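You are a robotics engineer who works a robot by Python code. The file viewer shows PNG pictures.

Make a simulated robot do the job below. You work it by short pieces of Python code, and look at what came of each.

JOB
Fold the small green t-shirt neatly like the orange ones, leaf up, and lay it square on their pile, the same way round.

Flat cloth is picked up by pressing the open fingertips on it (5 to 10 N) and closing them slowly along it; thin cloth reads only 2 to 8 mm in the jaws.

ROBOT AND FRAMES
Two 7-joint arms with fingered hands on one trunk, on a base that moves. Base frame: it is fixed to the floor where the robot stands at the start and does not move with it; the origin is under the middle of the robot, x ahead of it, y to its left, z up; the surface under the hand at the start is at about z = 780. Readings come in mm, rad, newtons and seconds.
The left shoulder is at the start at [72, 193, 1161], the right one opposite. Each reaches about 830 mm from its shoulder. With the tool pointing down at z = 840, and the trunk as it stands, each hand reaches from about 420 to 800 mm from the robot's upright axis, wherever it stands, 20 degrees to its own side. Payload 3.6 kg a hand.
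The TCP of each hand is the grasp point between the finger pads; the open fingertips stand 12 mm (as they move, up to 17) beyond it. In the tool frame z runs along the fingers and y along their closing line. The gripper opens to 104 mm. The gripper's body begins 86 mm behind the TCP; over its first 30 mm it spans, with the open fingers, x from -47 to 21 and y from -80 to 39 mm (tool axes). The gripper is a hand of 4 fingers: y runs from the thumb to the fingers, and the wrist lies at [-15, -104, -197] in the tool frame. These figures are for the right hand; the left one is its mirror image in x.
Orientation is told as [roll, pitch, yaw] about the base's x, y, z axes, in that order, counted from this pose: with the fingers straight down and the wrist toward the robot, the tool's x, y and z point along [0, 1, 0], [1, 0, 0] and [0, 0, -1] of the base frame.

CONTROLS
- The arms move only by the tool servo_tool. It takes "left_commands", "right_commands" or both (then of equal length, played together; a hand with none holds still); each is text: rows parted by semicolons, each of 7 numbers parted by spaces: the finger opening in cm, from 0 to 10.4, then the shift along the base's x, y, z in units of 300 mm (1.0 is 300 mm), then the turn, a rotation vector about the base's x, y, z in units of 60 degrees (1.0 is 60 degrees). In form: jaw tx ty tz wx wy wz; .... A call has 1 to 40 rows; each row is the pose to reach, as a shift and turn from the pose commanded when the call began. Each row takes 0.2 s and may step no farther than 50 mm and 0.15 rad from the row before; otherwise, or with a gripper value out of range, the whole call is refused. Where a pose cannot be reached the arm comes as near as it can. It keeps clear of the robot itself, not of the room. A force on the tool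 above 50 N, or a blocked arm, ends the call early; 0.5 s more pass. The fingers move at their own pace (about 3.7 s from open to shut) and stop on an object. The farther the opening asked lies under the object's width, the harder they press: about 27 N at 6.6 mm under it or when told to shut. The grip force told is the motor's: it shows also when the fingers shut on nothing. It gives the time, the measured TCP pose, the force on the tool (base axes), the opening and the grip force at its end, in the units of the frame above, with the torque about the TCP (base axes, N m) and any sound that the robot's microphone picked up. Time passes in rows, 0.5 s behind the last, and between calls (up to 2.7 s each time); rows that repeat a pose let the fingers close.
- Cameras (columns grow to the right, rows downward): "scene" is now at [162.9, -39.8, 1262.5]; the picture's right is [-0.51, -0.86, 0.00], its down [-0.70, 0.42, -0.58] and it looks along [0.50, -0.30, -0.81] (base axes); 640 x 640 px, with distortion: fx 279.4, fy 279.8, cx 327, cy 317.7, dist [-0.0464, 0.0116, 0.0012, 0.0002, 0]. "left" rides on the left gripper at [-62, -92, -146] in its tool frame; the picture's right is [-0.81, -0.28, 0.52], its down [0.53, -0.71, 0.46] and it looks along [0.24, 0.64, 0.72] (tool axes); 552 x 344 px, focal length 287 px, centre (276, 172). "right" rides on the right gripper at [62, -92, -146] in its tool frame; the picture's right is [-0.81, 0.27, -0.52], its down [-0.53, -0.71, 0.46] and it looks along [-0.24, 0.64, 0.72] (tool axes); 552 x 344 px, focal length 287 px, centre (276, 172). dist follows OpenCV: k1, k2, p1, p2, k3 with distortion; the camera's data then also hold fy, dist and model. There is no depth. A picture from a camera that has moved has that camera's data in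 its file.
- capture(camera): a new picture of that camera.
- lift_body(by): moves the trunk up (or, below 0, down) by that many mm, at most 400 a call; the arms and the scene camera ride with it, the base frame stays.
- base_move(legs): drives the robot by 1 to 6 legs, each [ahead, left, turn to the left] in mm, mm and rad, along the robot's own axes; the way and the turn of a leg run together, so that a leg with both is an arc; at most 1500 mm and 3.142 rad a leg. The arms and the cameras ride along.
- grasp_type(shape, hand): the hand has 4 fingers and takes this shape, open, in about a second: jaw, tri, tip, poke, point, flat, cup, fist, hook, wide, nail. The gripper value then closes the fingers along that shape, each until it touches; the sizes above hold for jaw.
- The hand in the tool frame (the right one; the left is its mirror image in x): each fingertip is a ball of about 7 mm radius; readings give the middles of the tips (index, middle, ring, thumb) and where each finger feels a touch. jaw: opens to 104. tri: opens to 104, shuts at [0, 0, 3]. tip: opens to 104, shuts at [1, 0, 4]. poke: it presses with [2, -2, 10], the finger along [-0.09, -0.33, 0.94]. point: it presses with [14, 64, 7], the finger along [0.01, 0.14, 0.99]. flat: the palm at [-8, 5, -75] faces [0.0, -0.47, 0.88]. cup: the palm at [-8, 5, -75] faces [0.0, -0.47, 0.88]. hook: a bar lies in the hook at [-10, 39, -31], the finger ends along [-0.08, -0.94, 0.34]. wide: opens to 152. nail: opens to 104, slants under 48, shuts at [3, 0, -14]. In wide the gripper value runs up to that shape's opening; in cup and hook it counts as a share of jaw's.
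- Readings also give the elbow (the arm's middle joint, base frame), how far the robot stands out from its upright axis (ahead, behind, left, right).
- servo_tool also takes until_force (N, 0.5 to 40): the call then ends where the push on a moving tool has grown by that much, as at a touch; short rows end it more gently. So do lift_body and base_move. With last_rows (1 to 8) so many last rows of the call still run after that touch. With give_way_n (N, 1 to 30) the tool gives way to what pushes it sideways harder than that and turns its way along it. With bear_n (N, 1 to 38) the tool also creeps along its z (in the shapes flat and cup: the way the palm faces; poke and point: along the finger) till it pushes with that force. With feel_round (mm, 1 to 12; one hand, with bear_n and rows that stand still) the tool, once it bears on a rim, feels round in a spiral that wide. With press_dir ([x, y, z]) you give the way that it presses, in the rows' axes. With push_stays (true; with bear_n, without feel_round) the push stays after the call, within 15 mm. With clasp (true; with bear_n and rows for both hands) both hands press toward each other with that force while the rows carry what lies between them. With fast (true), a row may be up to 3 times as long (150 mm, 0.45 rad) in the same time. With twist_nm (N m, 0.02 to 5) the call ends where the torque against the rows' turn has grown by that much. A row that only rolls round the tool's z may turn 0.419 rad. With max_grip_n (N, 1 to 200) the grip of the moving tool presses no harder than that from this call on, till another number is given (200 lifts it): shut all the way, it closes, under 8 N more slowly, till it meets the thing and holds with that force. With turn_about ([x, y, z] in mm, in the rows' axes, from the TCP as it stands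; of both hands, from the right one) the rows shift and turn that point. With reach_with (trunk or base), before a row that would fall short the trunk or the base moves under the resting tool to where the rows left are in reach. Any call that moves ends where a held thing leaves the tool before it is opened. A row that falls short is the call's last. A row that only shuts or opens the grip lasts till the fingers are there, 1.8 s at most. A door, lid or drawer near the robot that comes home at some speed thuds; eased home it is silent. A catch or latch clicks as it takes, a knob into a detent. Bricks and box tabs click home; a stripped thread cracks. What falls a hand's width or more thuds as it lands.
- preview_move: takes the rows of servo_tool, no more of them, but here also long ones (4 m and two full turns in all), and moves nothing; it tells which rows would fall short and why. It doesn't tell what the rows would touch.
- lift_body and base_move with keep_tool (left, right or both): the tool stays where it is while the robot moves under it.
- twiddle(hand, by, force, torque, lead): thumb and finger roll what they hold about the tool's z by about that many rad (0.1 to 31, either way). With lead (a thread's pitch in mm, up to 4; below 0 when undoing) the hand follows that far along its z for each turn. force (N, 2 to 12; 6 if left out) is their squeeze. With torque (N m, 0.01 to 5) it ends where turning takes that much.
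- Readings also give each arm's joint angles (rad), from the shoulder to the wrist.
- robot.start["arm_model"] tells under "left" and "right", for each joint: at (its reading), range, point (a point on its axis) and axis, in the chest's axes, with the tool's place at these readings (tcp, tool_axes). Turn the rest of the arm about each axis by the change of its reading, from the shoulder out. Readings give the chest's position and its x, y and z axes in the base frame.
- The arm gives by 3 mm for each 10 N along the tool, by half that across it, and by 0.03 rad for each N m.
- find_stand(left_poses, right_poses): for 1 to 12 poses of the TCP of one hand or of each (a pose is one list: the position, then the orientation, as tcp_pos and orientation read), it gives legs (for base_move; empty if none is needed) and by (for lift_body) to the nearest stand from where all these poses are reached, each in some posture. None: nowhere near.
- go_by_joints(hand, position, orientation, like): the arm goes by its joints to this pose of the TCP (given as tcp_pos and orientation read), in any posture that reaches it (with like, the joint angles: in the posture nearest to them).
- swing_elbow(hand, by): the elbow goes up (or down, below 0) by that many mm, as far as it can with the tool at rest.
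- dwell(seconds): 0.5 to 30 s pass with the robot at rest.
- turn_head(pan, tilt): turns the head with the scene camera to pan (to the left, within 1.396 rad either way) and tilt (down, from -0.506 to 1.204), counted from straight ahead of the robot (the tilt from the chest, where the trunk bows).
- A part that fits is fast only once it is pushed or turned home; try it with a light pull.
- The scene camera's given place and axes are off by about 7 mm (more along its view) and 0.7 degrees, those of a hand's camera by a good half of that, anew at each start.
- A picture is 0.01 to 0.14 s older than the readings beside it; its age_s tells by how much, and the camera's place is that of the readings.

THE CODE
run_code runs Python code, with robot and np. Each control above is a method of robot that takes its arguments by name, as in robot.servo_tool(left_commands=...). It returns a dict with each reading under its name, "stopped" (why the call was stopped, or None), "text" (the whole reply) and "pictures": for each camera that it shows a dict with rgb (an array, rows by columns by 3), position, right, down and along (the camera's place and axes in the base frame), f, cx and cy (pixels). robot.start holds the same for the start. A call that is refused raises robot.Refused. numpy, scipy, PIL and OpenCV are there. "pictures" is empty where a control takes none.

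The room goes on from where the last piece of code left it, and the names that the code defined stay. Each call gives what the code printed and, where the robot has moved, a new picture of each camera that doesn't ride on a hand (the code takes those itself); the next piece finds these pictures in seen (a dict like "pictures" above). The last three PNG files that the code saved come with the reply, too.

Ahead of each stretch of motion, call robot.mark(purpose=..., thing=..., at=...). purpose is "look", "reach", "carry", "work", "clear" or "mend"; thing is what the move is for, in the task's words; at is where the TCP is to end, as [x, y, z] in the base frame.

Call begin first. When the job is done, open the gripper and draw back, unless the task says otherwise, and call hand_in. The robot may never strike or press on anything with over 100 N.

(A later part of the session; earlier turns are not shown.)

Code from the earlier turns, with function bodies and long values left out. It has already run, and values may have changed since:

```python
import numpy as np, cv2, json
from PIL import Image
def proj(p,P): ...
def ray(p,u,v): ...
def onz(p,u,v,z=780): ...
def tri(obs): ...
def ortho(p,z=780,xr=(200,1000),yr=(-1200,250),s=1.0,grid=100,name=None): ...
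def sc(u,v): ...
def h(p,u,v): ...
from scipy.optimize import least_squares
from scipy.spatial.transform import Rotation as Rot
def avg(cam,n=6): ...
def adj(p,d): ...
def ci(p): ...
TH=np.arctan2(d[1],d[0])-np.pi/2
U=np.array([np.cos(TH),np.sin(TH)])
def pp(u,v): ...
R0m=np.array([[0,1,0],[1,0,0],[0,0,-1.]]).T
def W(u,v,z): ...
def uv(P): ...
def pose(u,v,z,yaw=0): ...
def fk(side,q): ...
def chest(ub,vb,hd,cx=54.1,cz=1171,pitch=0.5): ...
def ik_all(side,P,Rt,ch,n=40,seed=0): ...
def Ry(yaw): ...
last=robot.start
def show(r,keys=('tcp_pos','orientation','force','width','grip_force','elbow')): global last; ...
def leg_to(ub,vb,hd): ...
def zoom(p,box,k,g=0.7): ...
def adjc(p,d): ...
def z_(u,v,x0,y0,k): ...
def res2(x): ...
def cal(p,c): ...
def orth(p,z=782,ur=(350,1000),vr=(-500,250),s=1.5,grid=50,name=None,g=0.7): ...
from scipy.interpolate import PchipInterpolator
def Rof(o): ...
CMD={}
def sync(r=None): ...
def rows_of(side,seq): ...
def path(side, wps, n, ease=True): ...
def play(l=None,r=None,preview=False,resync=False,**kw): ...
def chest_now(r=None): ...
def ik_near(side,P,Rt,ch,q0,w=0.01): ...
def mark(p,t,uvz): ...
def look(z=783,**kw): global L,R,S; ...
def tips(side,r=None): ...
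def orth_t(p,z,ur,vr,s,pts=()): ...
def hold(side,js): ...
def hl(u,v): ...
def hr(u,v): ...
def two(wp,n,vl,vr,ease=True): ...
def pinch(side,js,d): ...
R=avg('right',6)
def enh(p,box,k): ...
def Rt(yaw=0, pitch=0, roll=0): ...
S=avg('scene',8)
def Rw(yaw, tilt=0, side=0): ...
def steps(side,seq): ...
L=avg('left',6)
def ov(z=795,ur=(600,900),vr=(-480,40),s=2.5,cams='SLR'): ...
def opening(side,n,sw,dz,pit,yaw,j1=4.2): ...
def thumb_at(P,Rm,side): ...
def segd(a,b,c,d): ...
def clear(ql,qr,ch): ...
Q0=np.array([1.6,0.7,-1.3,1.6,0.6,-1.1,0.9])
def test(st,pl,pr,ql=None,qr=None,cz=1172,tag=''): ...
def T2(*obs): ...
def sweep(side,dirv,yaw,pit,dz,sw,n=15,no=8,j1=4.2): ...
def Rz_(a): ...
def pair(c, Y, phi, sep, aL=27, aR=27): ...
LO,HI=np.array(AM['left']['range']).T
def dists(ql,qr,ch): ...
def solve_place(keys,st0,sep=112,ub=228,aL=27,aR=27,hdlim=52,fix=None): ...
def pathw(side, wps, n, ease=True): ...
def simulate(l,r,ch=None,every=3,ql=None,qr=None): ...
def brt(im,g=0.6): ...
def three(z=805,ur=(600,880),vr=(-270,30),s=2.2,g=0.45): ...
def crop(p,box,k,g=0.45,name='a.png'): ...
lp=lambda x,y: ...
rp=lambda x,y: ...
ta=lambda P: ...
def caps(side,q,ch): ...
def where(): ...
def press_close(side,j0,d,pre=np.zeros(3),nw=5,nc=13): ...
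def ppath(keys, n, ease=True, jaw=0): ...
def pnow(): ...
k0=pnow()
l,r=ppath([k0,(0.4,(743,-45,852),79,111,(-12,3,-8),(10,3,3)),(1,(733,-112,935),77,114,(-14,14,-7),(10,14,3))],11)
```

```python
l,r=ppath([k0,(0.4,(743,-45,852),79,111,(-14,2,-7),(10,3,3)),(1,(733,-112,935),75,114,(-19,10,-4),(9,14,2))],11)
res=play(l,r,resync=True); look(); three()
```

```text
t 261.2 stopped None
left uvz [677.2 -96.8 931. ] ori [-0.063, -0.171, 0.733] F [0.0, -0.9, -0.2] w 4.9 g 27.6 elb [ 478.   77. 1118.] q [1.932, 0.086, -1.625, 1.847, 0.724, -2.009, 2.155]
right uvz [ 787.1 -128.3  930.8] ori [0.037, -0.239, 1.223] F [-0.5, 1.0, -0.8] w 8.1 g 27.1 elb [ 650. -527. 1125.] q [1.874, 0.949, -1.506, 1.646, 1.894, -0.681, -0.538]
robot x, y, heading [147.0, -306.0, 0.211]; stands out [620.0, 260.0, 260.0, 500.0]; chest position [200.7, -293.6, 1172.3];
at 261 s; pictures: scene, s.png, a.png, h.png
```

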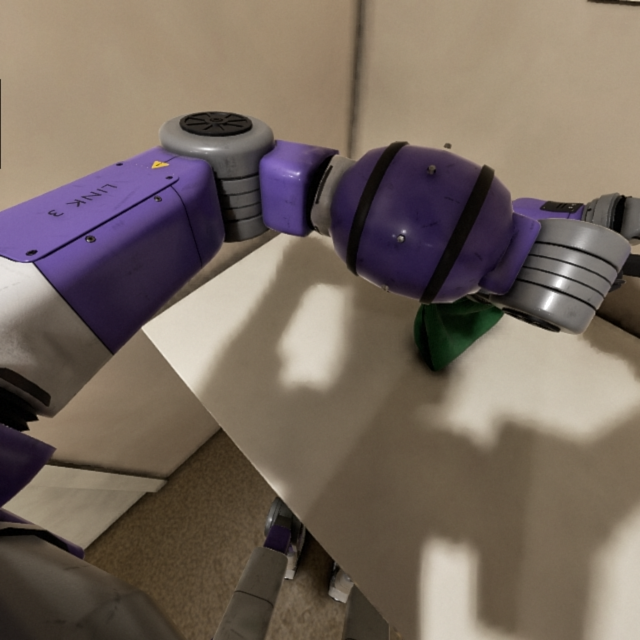

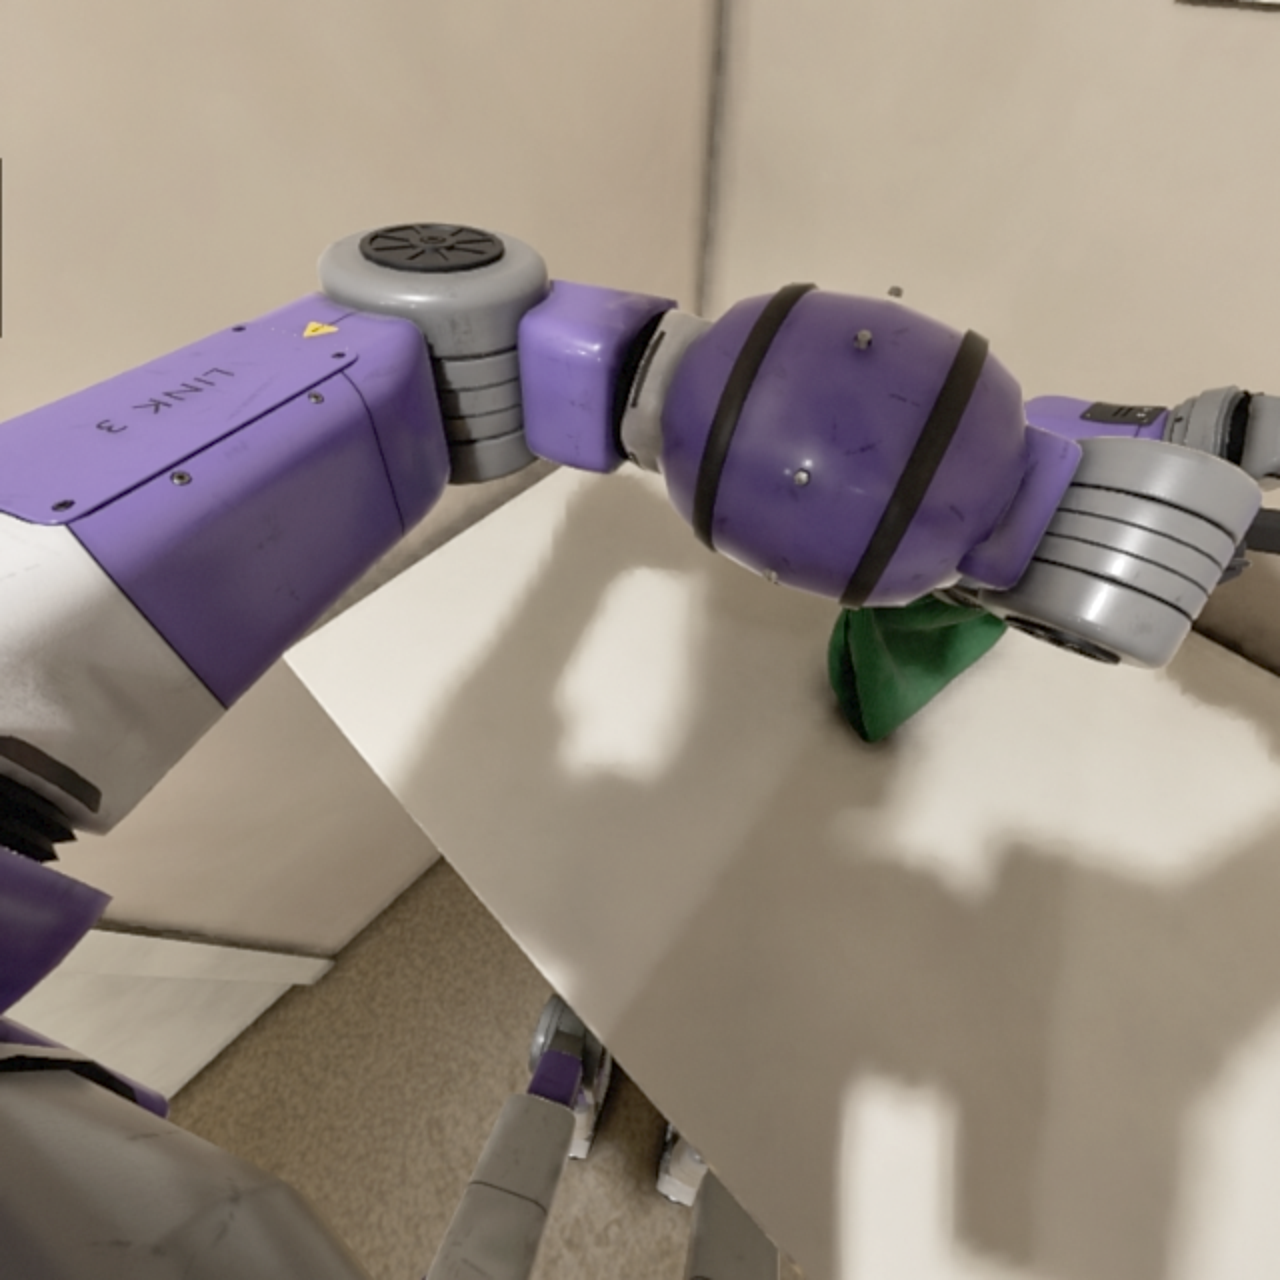

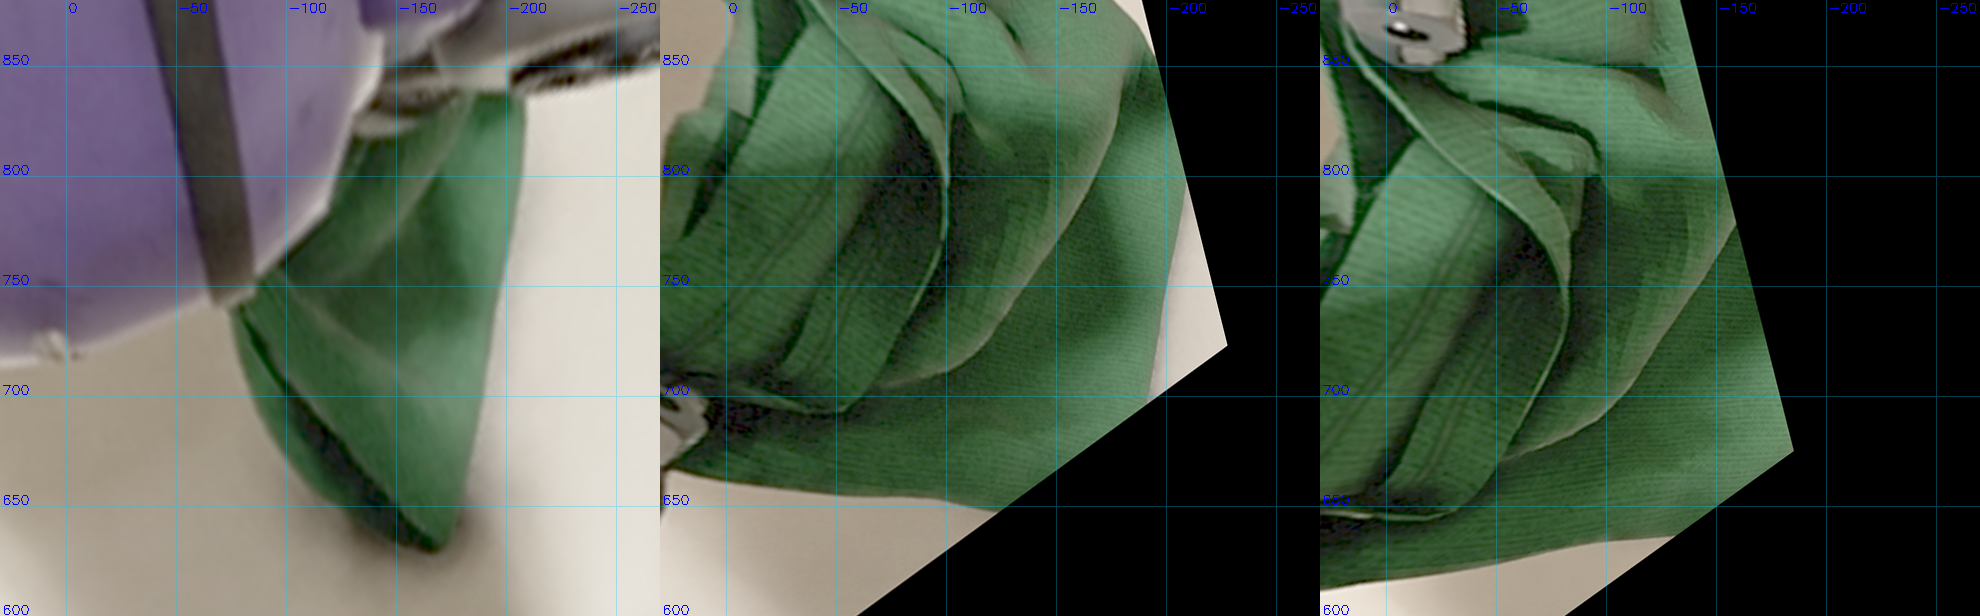

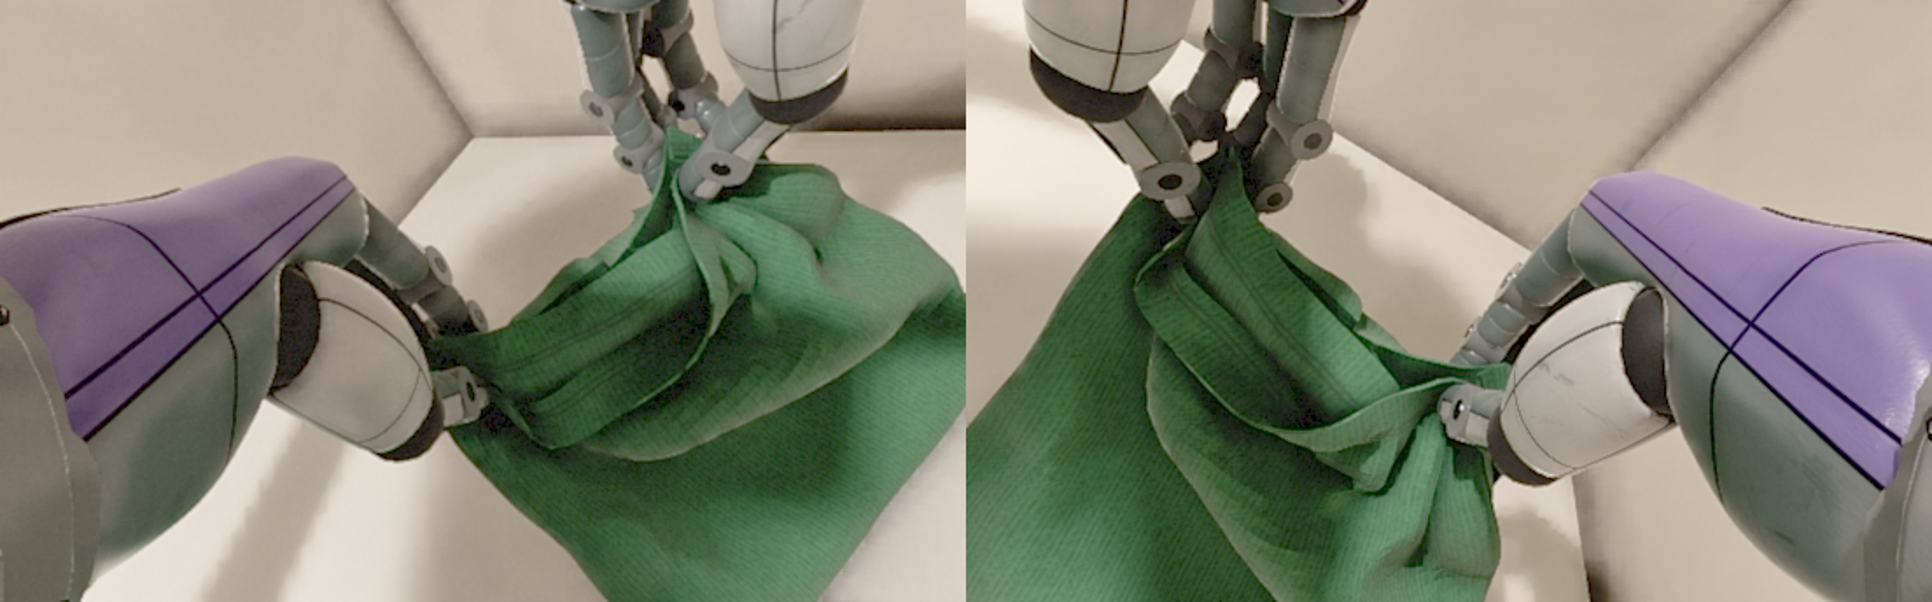

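```python
def solve2(keys,st0,sep=114,ub=228,hdlim=50,fix=None,tl=(-4,0,0),tr=(14,0,6)):
    n=len(keys)
    def unpack(x): return ((ub,x[0]*300,x[1]*57.3) if fix is None else fix),x[2:].reshape(n,2,7)
    def eul(Rm,Y):
        e=Rot.from_matrix(Rm@R0m.T).as_euler('ZYX',degrees=True); return np.array([(e[0]-np.degrees(TH)-Y+180)%360-180,-e[1],e[2]])
    def f(x):
        st,Q=unpack(x); ch=chest(*st,cz=1172); c,Rc=ch; out=[[10*max(0,abs(x[1])-hdlim/57.3)]]
        for (cc,Y,phi),q in zip(keys,Q):
            lf=np.array([-np.sin(np.radians(Y)),np.cos(np.radians(Y)),0])*sep/2
            for side,qq,P,tg in zip(('left','right'),q,(cc+lf,cc-lf),(tl,tr)):
                _,t,Rr=fk(side,qq); e=np.radians(eul(Rc@Rr,Y)-np.array(tg)-[0,phi,0])
                out+= [(c+Rc@t-W(*P))/5,e*[2,1,1.2],8*np.maximum(0,LO+0.15-qq),8*np.maximum(0,qq-HI+0.15),[4*max(0,0.7-qq[3])],0.05*(qq-Q0)]
            D,um=dists(q[0],q[1],ch); out+=[np.maximum(0,25-D)/12,[max(0,um-975)/12]]
        return np.concatenate(out)
    x0=np.r_[st0[0]/300,st0[1]/57.3,np.tile(np.r_[1.6,0.5,-1.0,1.0,1.9,-1.2,-1.3, 1.7,0.0,-1.6,1.3,0.5,-1.7,1.6],n)]
    s=least_squares(f,x0,max_nfev=60); st,Q=unpack(s.x); ch=chest(*st,cz=1172)
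    print('stand',np.round(st),'cost',round(s.cost,2))
    for (cc,Y,phi),q in zip(keys,Q):
        print('  ',cc,*[f"{sd[0]} {eul(ch[1]@fk(sd,qq)[2],Y).round()} q {qq.round(1)}" for sd,qq in zip(('left','right'),q)],clear(q[0],q[1],ch))
    return st,Q
keys=[(np.array((750,-790,1025.)),-105.5,25),(np.array((770,-715,940.)),-105.5,22),(np.array((789,-650,868.)),-105.5,20)]
solve2(keys,(-380,-45)); solve2(keys,(-380,-45),ub=245); solve2(keys,(-380,-45),hdlim=40)
```

```text
stand [ 228. -342.  -45.] cost 0.12
   [ 750. -790. 1025.] l [-3. 31.  4.] q [ 1.7  0.2 -0.4  0.7  1.4 -1.2 -1.1] r [15. 19.  9.] q [ 2.1 -0.  -1.6  1.3  0.7 -1.9  2. ] arm-arm 25 fore/cam vl -208 vr -829 umax 922 zmin 1027
   [ 770. -715.  940.] l [-3. 28.  2.] q [ 1.5  0.4 -0.3  0.8  1.5 -1.3 -1.2] r [15. 14. 10.] q [ 1.9 -0.2 -1.6  1.2  0.6 -1.9  2.1] arm-arm 24 fore/cam vl -208 vr -755 umax 948 zmin 976
   [ 789. -650.  868.] l [-3. 23.  3.] q [ 1.4  0.4 -0.2  0.9  1.4 -1.3 -1.3] r [17.  8. 15.] q [ 1.7 -0.3 -1.6  1.1  0.4 -1.8  2.2] arm-arm 23 fore/cam vl -208 vr -703 umax 959 zmin 934
stand [ 245. -316.  -48.] cost 0.09
   [ 750. -790. 1025.] l [-3. 30.  3.] q [ 1.7  0.2 -0.4  0.7  1.4 -1.2 -1.1] r [15. 20.  8.] q [ 2.1  0.  -1.6  1.3  0.6 -1.9  1.9] arm-arm 26 fore/cam vl -192 vr -829 umax 925 zmin 1029
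   [ 770. -715.  940.] l [-3. 26.  2.] q [ 1.5  0.4 -0.5  0.9  1.6 -1.2 -1.1] r [15. 16.  9.] q [ 1.9 -0.2 -1.6  1.2  0.5 -1.9  2. ] arm-arm 25 fore/cam vl -192 vr -754 umax 947 zmin 977
   [ 789. -650.  868.] l [-3. 21.  2.] q [ 1.4  0.5 -0.4  0.9  1.6 -1.2 -1.2] r [17. 13. 14.] q [ 1.7 -0.3 -1.6  1.2  0.3 -1.8  2.1] arm-arm 23 fore/cam vl -192 vr -690 umax 961 zmin 938
stand [ 228. -383.  -40.] cost 0.11
   [ 750. -790. 1025.] l [-3. 30.  2.] q [ 1.7  0.2 -0.5  0.7  1.5 -1.2 -1.1] r [15. 19.  9.] q [ 2.3  0.  -1.8  1.4  0.9 -1.9  2.2] arm-arm 25 fore/cam vl -233 vr -829 umax 928 zmin 1028
   [ 770. -715.  940.] l [-3. 28.  1.] q [ 1.5  0.4 -0.5  0.9  1.6 -1.3 -1.2] r [15. 14. 10.] q [ 2.1 -0.1 -1.8  1.3  0.9 -1.9  2.3] arm-arm 24 fore/cam vl -233 vr -775 umax 949 zmin 976
   [ 789. -650.  868.] l [-3. 25.  2.] q [ 1.4  0.5 -0.4  0.8  1.7 -1.3 -1.4] r [16.  8. 13.] q [ 1.7 -0.3 -1.6  1.2  0.5 -1.9  2.3] arm-arm 22 fore/cam vl -233 vr -729 umax 965 zmin 929
at 261 s; pictures: none, as the robot has not moved
```

```python
k0=pnow(); print(k0)
l,r=ppath([k0,(0.3,(728,-140,985),66,114,(-18,14,-3),(9,18,2)),(0.65,(734,-120,1038),36,114,(-14,22,-3),(11,23,3)),(1,(738,-92,1055),4,114,(-10,26,-1),(13,24,5))],19)
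print(steps('left',l),steps('right',r)); ql,qr=simulate(l,r,every=4); play(l,r,preview=True)
for f_ in (0.25,0.5,0.75,1):
    print(f_,clear(ql,qr,chest(216+12*f_,-262-108*f_,26-68*f_,cz=1172)))
```

```text
(0, (np.float64(732.1572230365589), np.float64(-112.57664391602066), np.float64(930.9)), np.float64(74.01304166362993), 114.40996460099086, (np.float64(-18.1), np.float64(9.8), np.float64(-3.6)), (np.float64(10.0), np.float64(13.7), np.float64(2.1)))
(np.float64(15.688854207287623), 0.10300917132604033) (np.float64(11.854025825871316), 0.10713339431376473)
0 0.0 [ 2.   0.1 -1.6  1.8  0.8 -2.   2.2] 0.0 [ 1.9  1.  -1.5  1.7  1.9 -0.7 -0.5] arm-arm 36 cam/cam vl 128 vr -588 umax 847 zmin 1019
4 0.0 [ 2.1  0.  -1.6  1.9  0.8 -2.   2.2] 0.0 [ 1.9  1.1 -1.5  1.8  1.8 -0.6 -0.4] arm-arm 35 cam/cam vl 119 vr -623 umax 834 zmin 1048
8 0.0 [ 2.2  0.2 -1.6  2.   0.8 -1.9  2. ] 0.0 [ 2.   1.2 -1.5  2.   1.4 -0.6  0.3] arm-arm 38 cam/cam vl 156 vr -650 umax 827 zmin 1083
12 0.0 [ 2.2  0.5 -1.7  2.1  0.6 -1.4  1.7] 0.0 [ 2.   1.2 -1.4  2.3  0.7 -1.   1.1] arm-arm 39 cam/cam vl 226 vr -639 umax 818 zmin 1098
16 0.0 [ 2.2  0.6 -1.7  2.1  0.6 -1.   1.4] 0.0 [ 2.   1.  -1.4  2.4  0.6 -1.5  1.5] arm-arm 36 cam/cam vl 259 vr -587 umax 803 zmin 1098
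18 0.0 [ 2.3  0.7 -1.7  2.   0.7 -0.8  1.3] 0.0 [ 2.   0.9 -1.4  2.4  0.6 -1.6  1.6] arm-arm 35 cam/cam vl 265 vr -562 umax 798 zmin 1098
every row is in reach
left fingertips at the last pose, as now bent (base frame): [[712.0, -221.0, 1056.0], [719.0, -203.0, 1056.0], [718.0, -186.0, 1057.0], [704.0, -208.0, 1056.0]]
right fingertips at the last pose, as now bent (base frame): [[699.0, -320.0, 1057.0], [699.0, -333.0, 1057.0], [694.0, -349.0, 1056.0], [684.0, -323.0, 1056.0]]
0.25 arm-arm 35 cam/cam vl 176 vr -709 umax 835 zmin 1098
0.5 arm-arm 35 cam/cam vl 52 vr -823 umax 832 zmin 1098
0.75 arm-arm 35 cam/cam vl -100 vr -898 umax 779 zmin 1098
1 arm-arm 35 cam/cam vl -227 vr -929 umax 772 zmin 1098
at 261 s; pictures: scene
```

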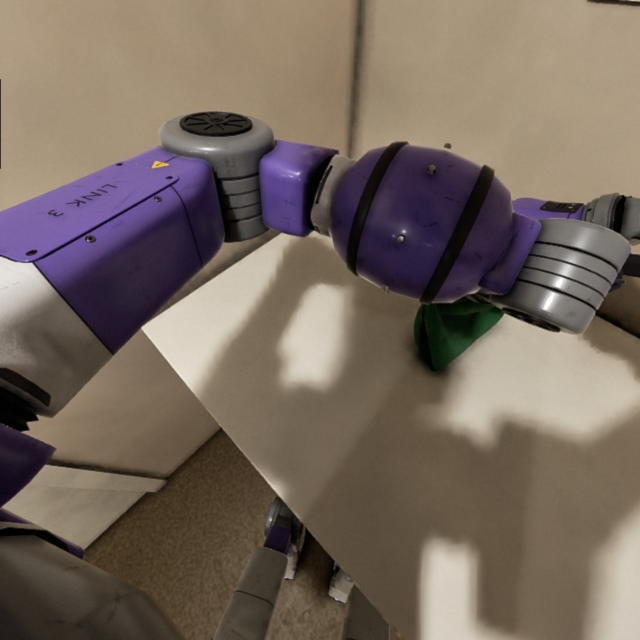

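```python
res=play(l,r,resync=True); look()
Image.fromarray(np.hstack([brt(L['rgb'],0.5),brt(R['rgb'],0.5)])).resize((1932,602),Image.BICUBIC).save('h.png')
```

```text
t 265.5 stopped None
left uvz [ 734.3  -35.3 1055.5] ori [-0.023, -0.457, -0.346] F [-0.7, -1.0, -0.9] w 4.6 g 27.1 elb [ 356.  206. 1232.] q [2.361, 0.649, -1.833, 2.039, 0.663, -0.782, 1.36]
right uvz [ 742.8 -148.7 1055.2] ori [0.079, -0.417, 0.061] F [0.1, 1.2, -0.7] w 7.5 g 26.5 elb [ 660. -508. 1163.] q [2.058, 0.888, -1.44, 2.368, 0.585, -1.606, 1.569]
robot x, y, heading [147.1, -306.0, 0.211]; stands out [600.0, 260.0, 430.0, 480.0]; chest position [200.9, -293.5, 1171.9];
at 266 s; pictures: scene, s.png, h.png
```

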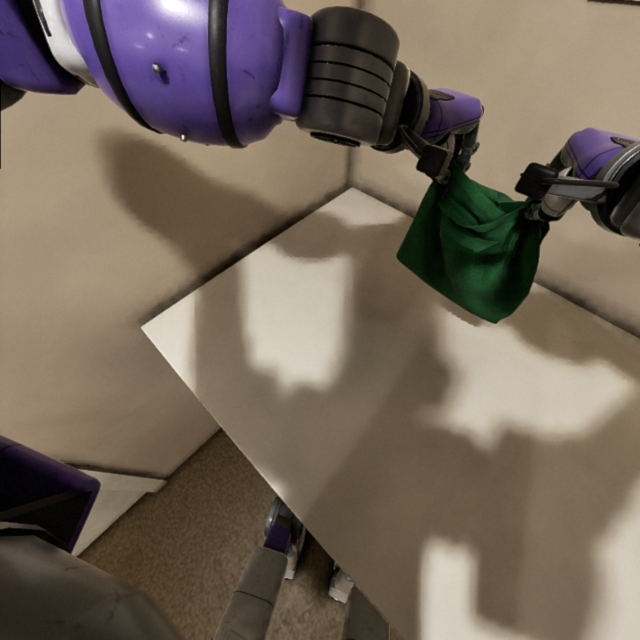

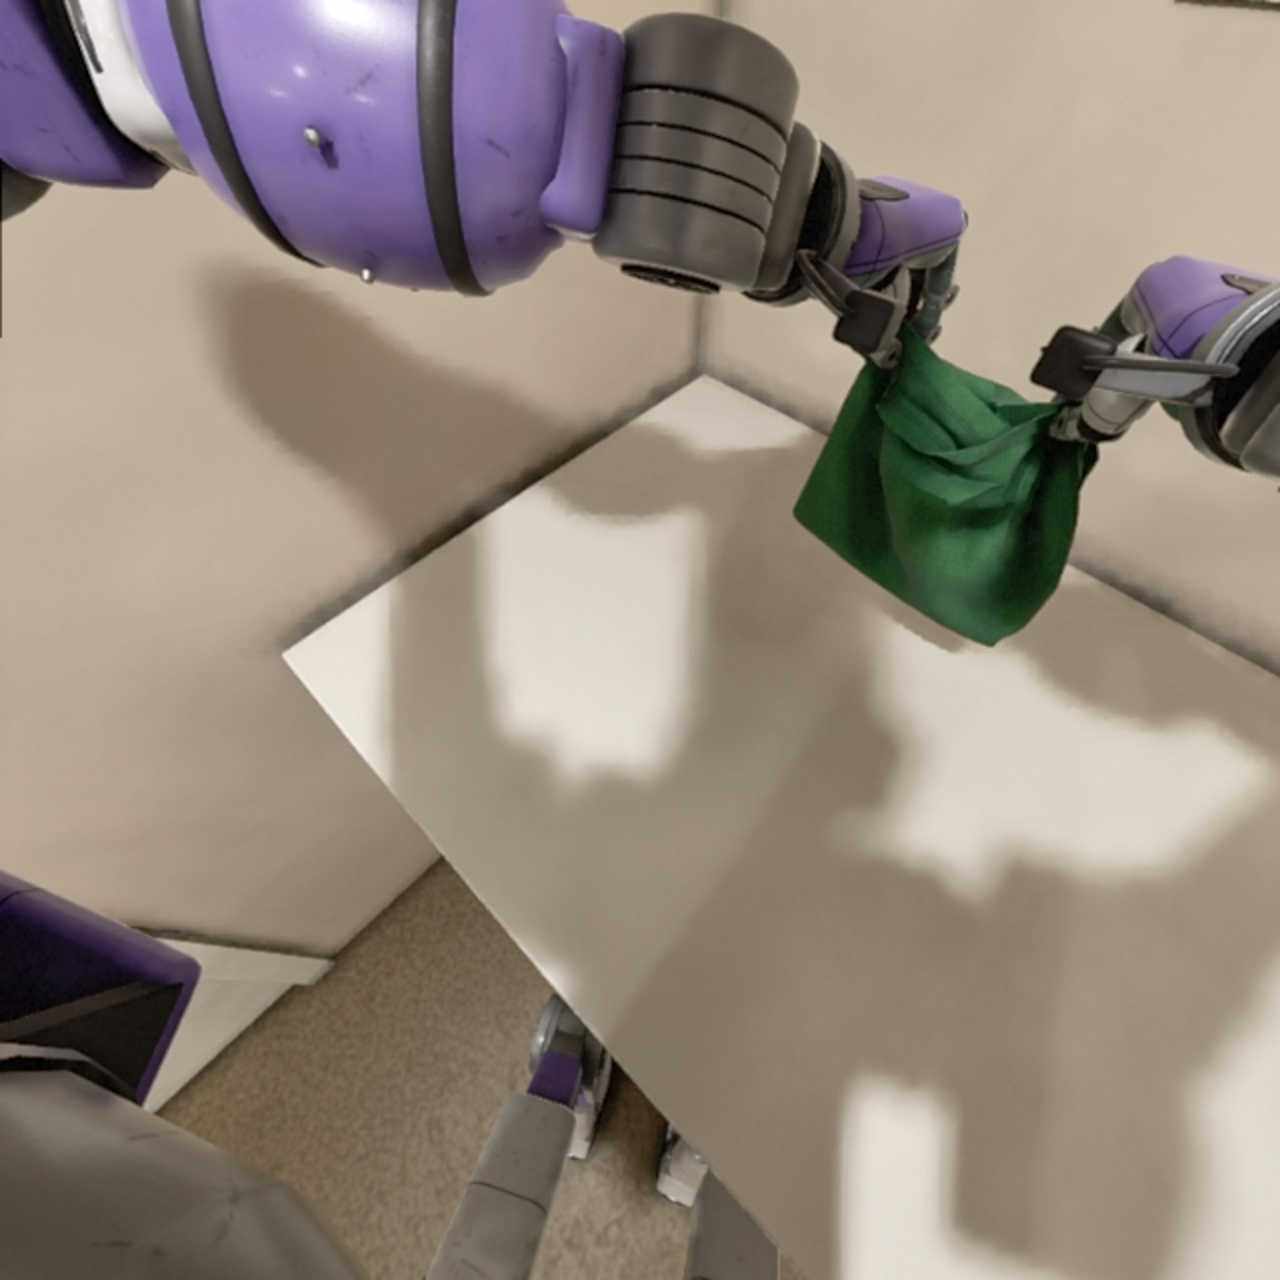

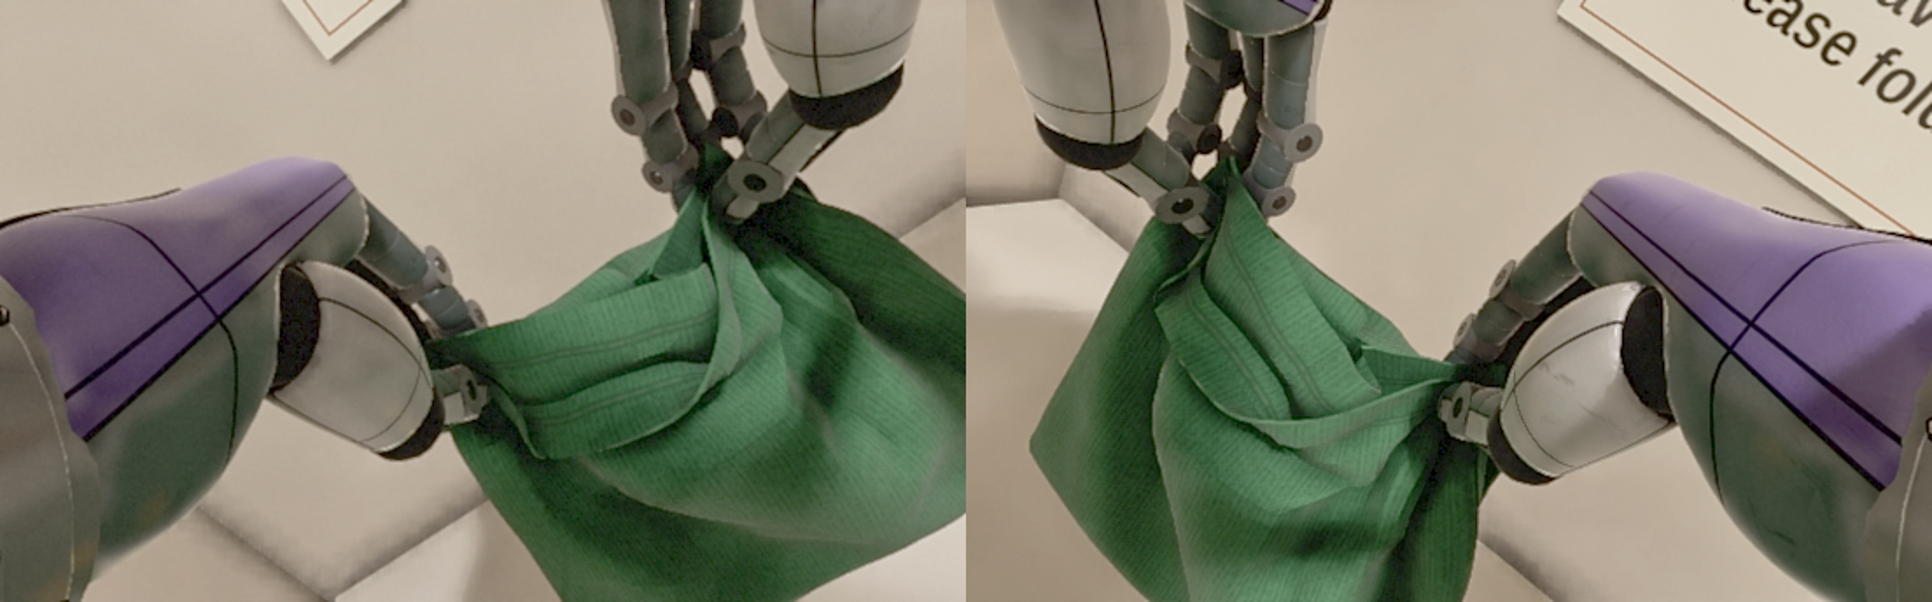

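```python
Sc,Lc,Rc_=cal(S,'scene'),cal(L,'left'),cal(R,'right')
print('left bottom corner',T2((Sc,795/2,512/2),(Rc_,(1031-966)/1.75,445/1.75)))
o,d=ray(Sc,993/2,645/2)
for z in (850,865,880,895): print(z,uv(o+d*(z-o[2])/d[2]).round())
leg=leg_to(228,-370,-42); print(leg)
# the base's track for this leg
x0_,y0_,h0=last['robot x, y, heading']; P=np.array([x0_,y0_]); 
for k in range(20):
    hh=h0+leg[2]*(k+0.5)/20; P=P+Rot.from_euler('z',hh).as_matrix()[:2,:2]@np.array(leg[:2])/20
    if k%5==4: print(uv(np.r_[P,0]).round(),round(np.degrees(hh-TH)))
```

```text
left bottom corner (array([728.9,   0.1, 894.5]), array([0.2, 0.2]))
850 [ 759. -204.  850.]
865 [ 745. -202.  865.]
880 [ 730. -201.  880.]
895 [ 716. -199.  895.]
[28.325241443551793, -112.04707732593955, -1.186544417606492]
[ 231. -286.    0.] 11
[ 239. -314.    0.] -6
[ 238. -343.    0.] -23
[ 228. -370.    0.] -40
at 266 s; pictures: none, as the robot has not moved
```

```python
res=robot.base_move(legs=[leg]); show(res); sync(); where(); look()
Image.fromarray(np.hstack([brt(L['rgb'],0.55),brt(R['rgb'],0.55)])).resize((1932,602),Image.BICUBIC).save('h.png')
```

```text
t 269.3 stopped None
left uvz [ 629.5 -764.6 1055.6] ori [-0.023, -0.457, -1.534] F [-0.9, 0.6, -0.6] w 4.1 g 27.0 elb [ 713. -324. 1232.] q [2.361, 0.649, -1.833, 2.039, 0.663, -0.784, 1.36]
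right uvz [ 526.6 -814.2 1055.1] ori [0.089, -0.422, -1.133] F [0.6, 0.4, -0.5] w 2.6 g 26.5 elb [ 160. -871. 1162.] q [2.051, 0.895, -1.438, 2.375, 0.578, -1.597, 1.576]
robot x, y, heading [137.3, -411.9, -0.981]; stands out [600.0, 260.0, 430.0, 480.0]; chest position [163.9, -456.4, 1171.9]; 
base [ 232. -367.    0.] -42.3
at 270 s; pictures: scene, s.png, h.png
```

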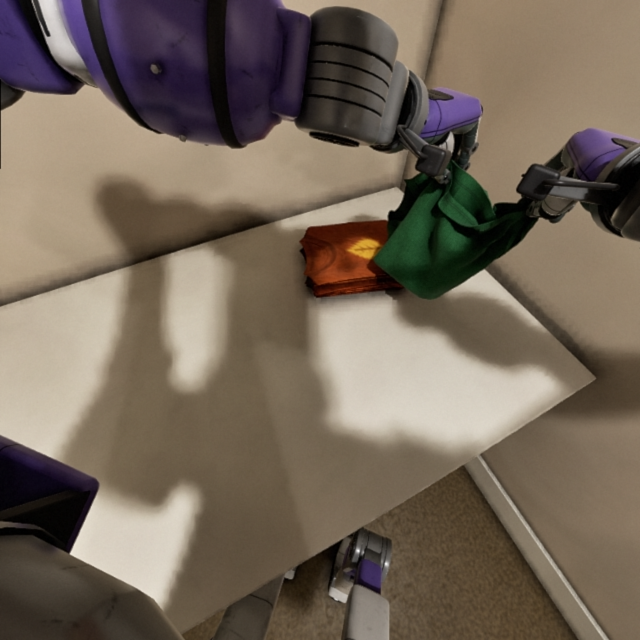

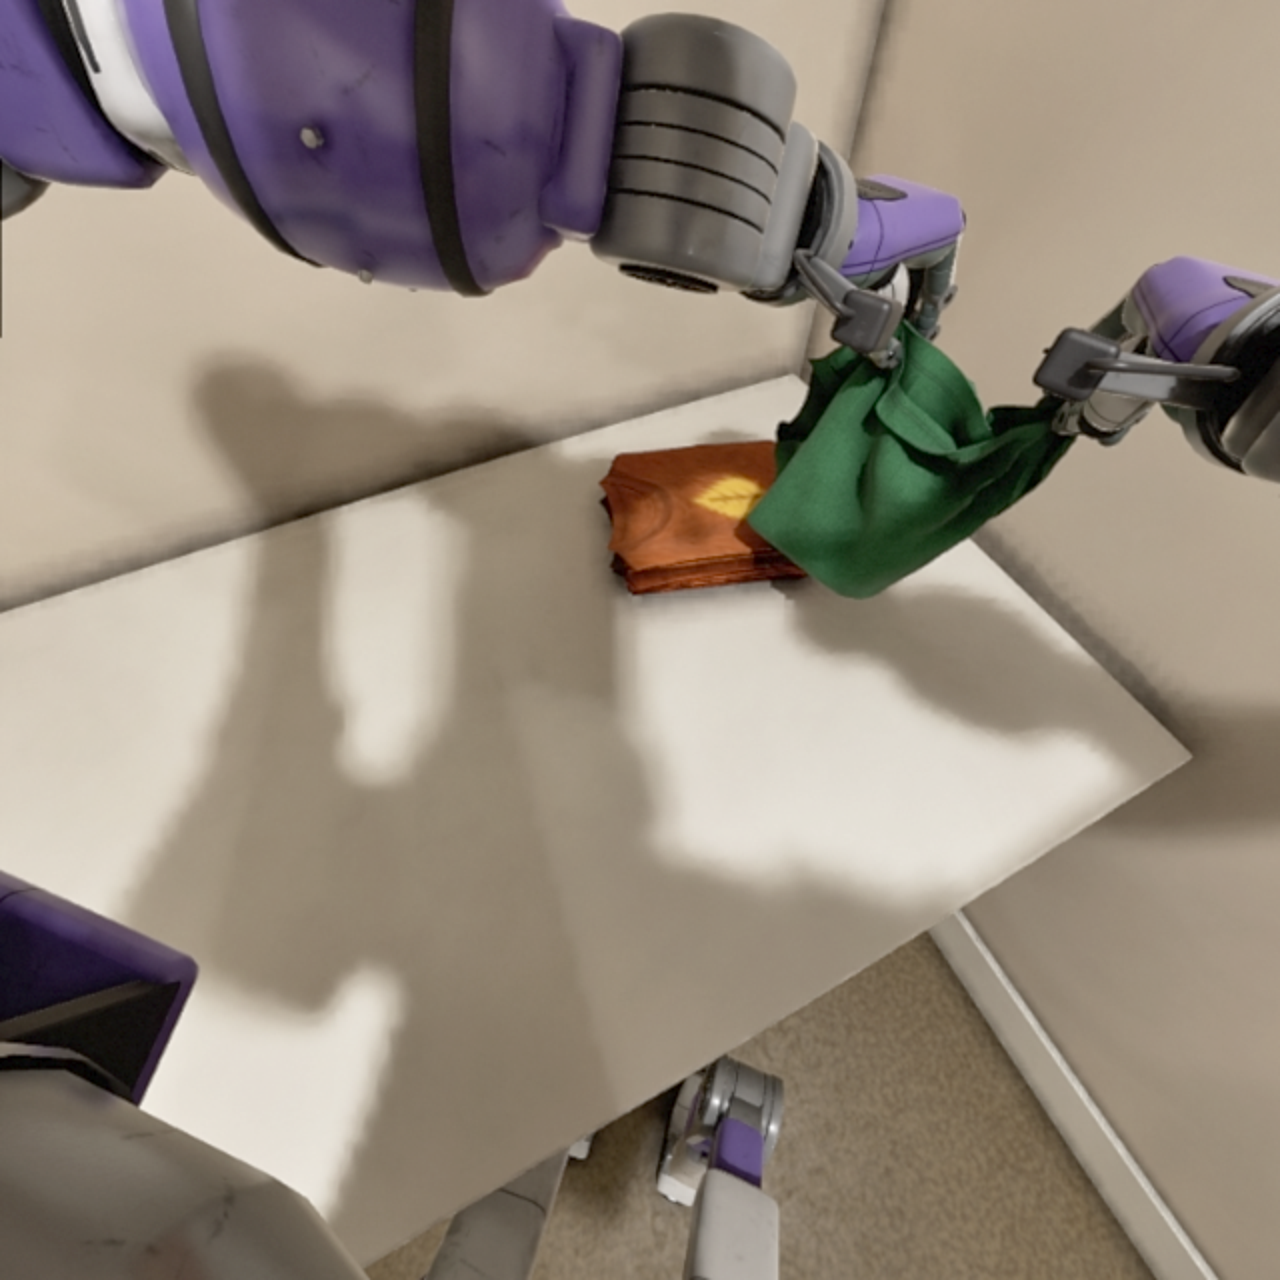

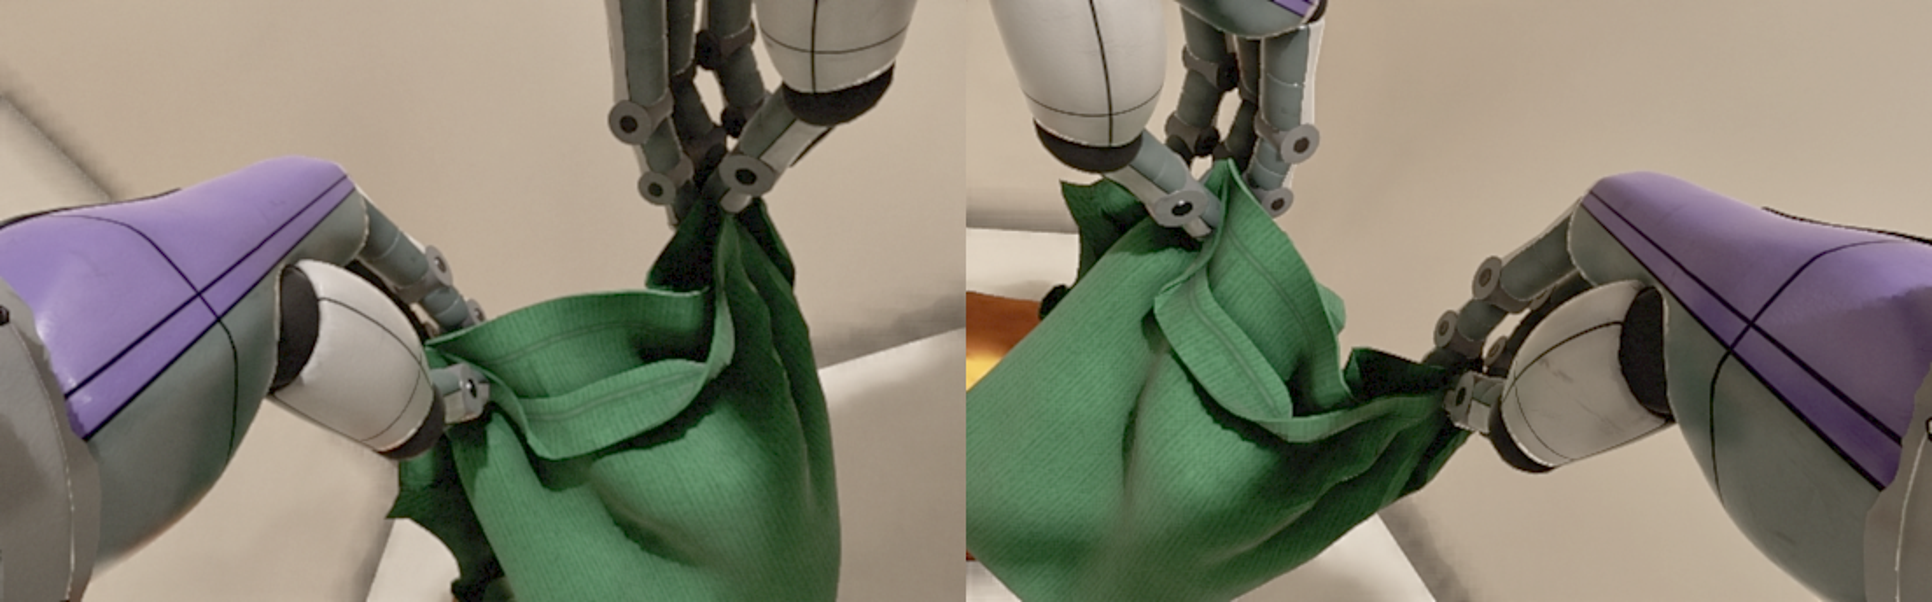

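```python
S8=avg('scene',8); L8=avg('left',6); R8=avg('right',6)
Image.fromarray(brt(S8['rgb'],0.5)[140:320,350:560]).resize((1470,1260),Image.LANCZOS).save('a.png')
Image.fromarray(brt(L8['rgb'],0.4)[150:344,190:400]).resize((1260,1164),Image.LANCZOS).save('b.png')
Image.fromarray(brt(R8['rgb'],0.4)[60:344,0:320]).resize((1440,1278),Image.LANCZOS).save('c.png')
Sc,Lc,Rc_=cal(S8,'scene'),cal(L8,'left'),cal(R8,'right')
print('neck pt',T2((Sc,810/2,360/2),(Rc_,(1061-966)/1.75,181/1.75),(Lc,389/1.75,517/1.75)))
print('other neck pt',T2((Sc,778/2,425/2),(Lc,452/1.75,585/1.75)))
```

```text
neck pt (array([ 677.6, -738.4, 1035.7]), array([0.2, 0.8, 0.6]))
other neck pt (array([ 752.6, -783.1,  916.3]), array([0.5, 0.5]))
at 270 s; pictures: a.png, b.png, c.png
```

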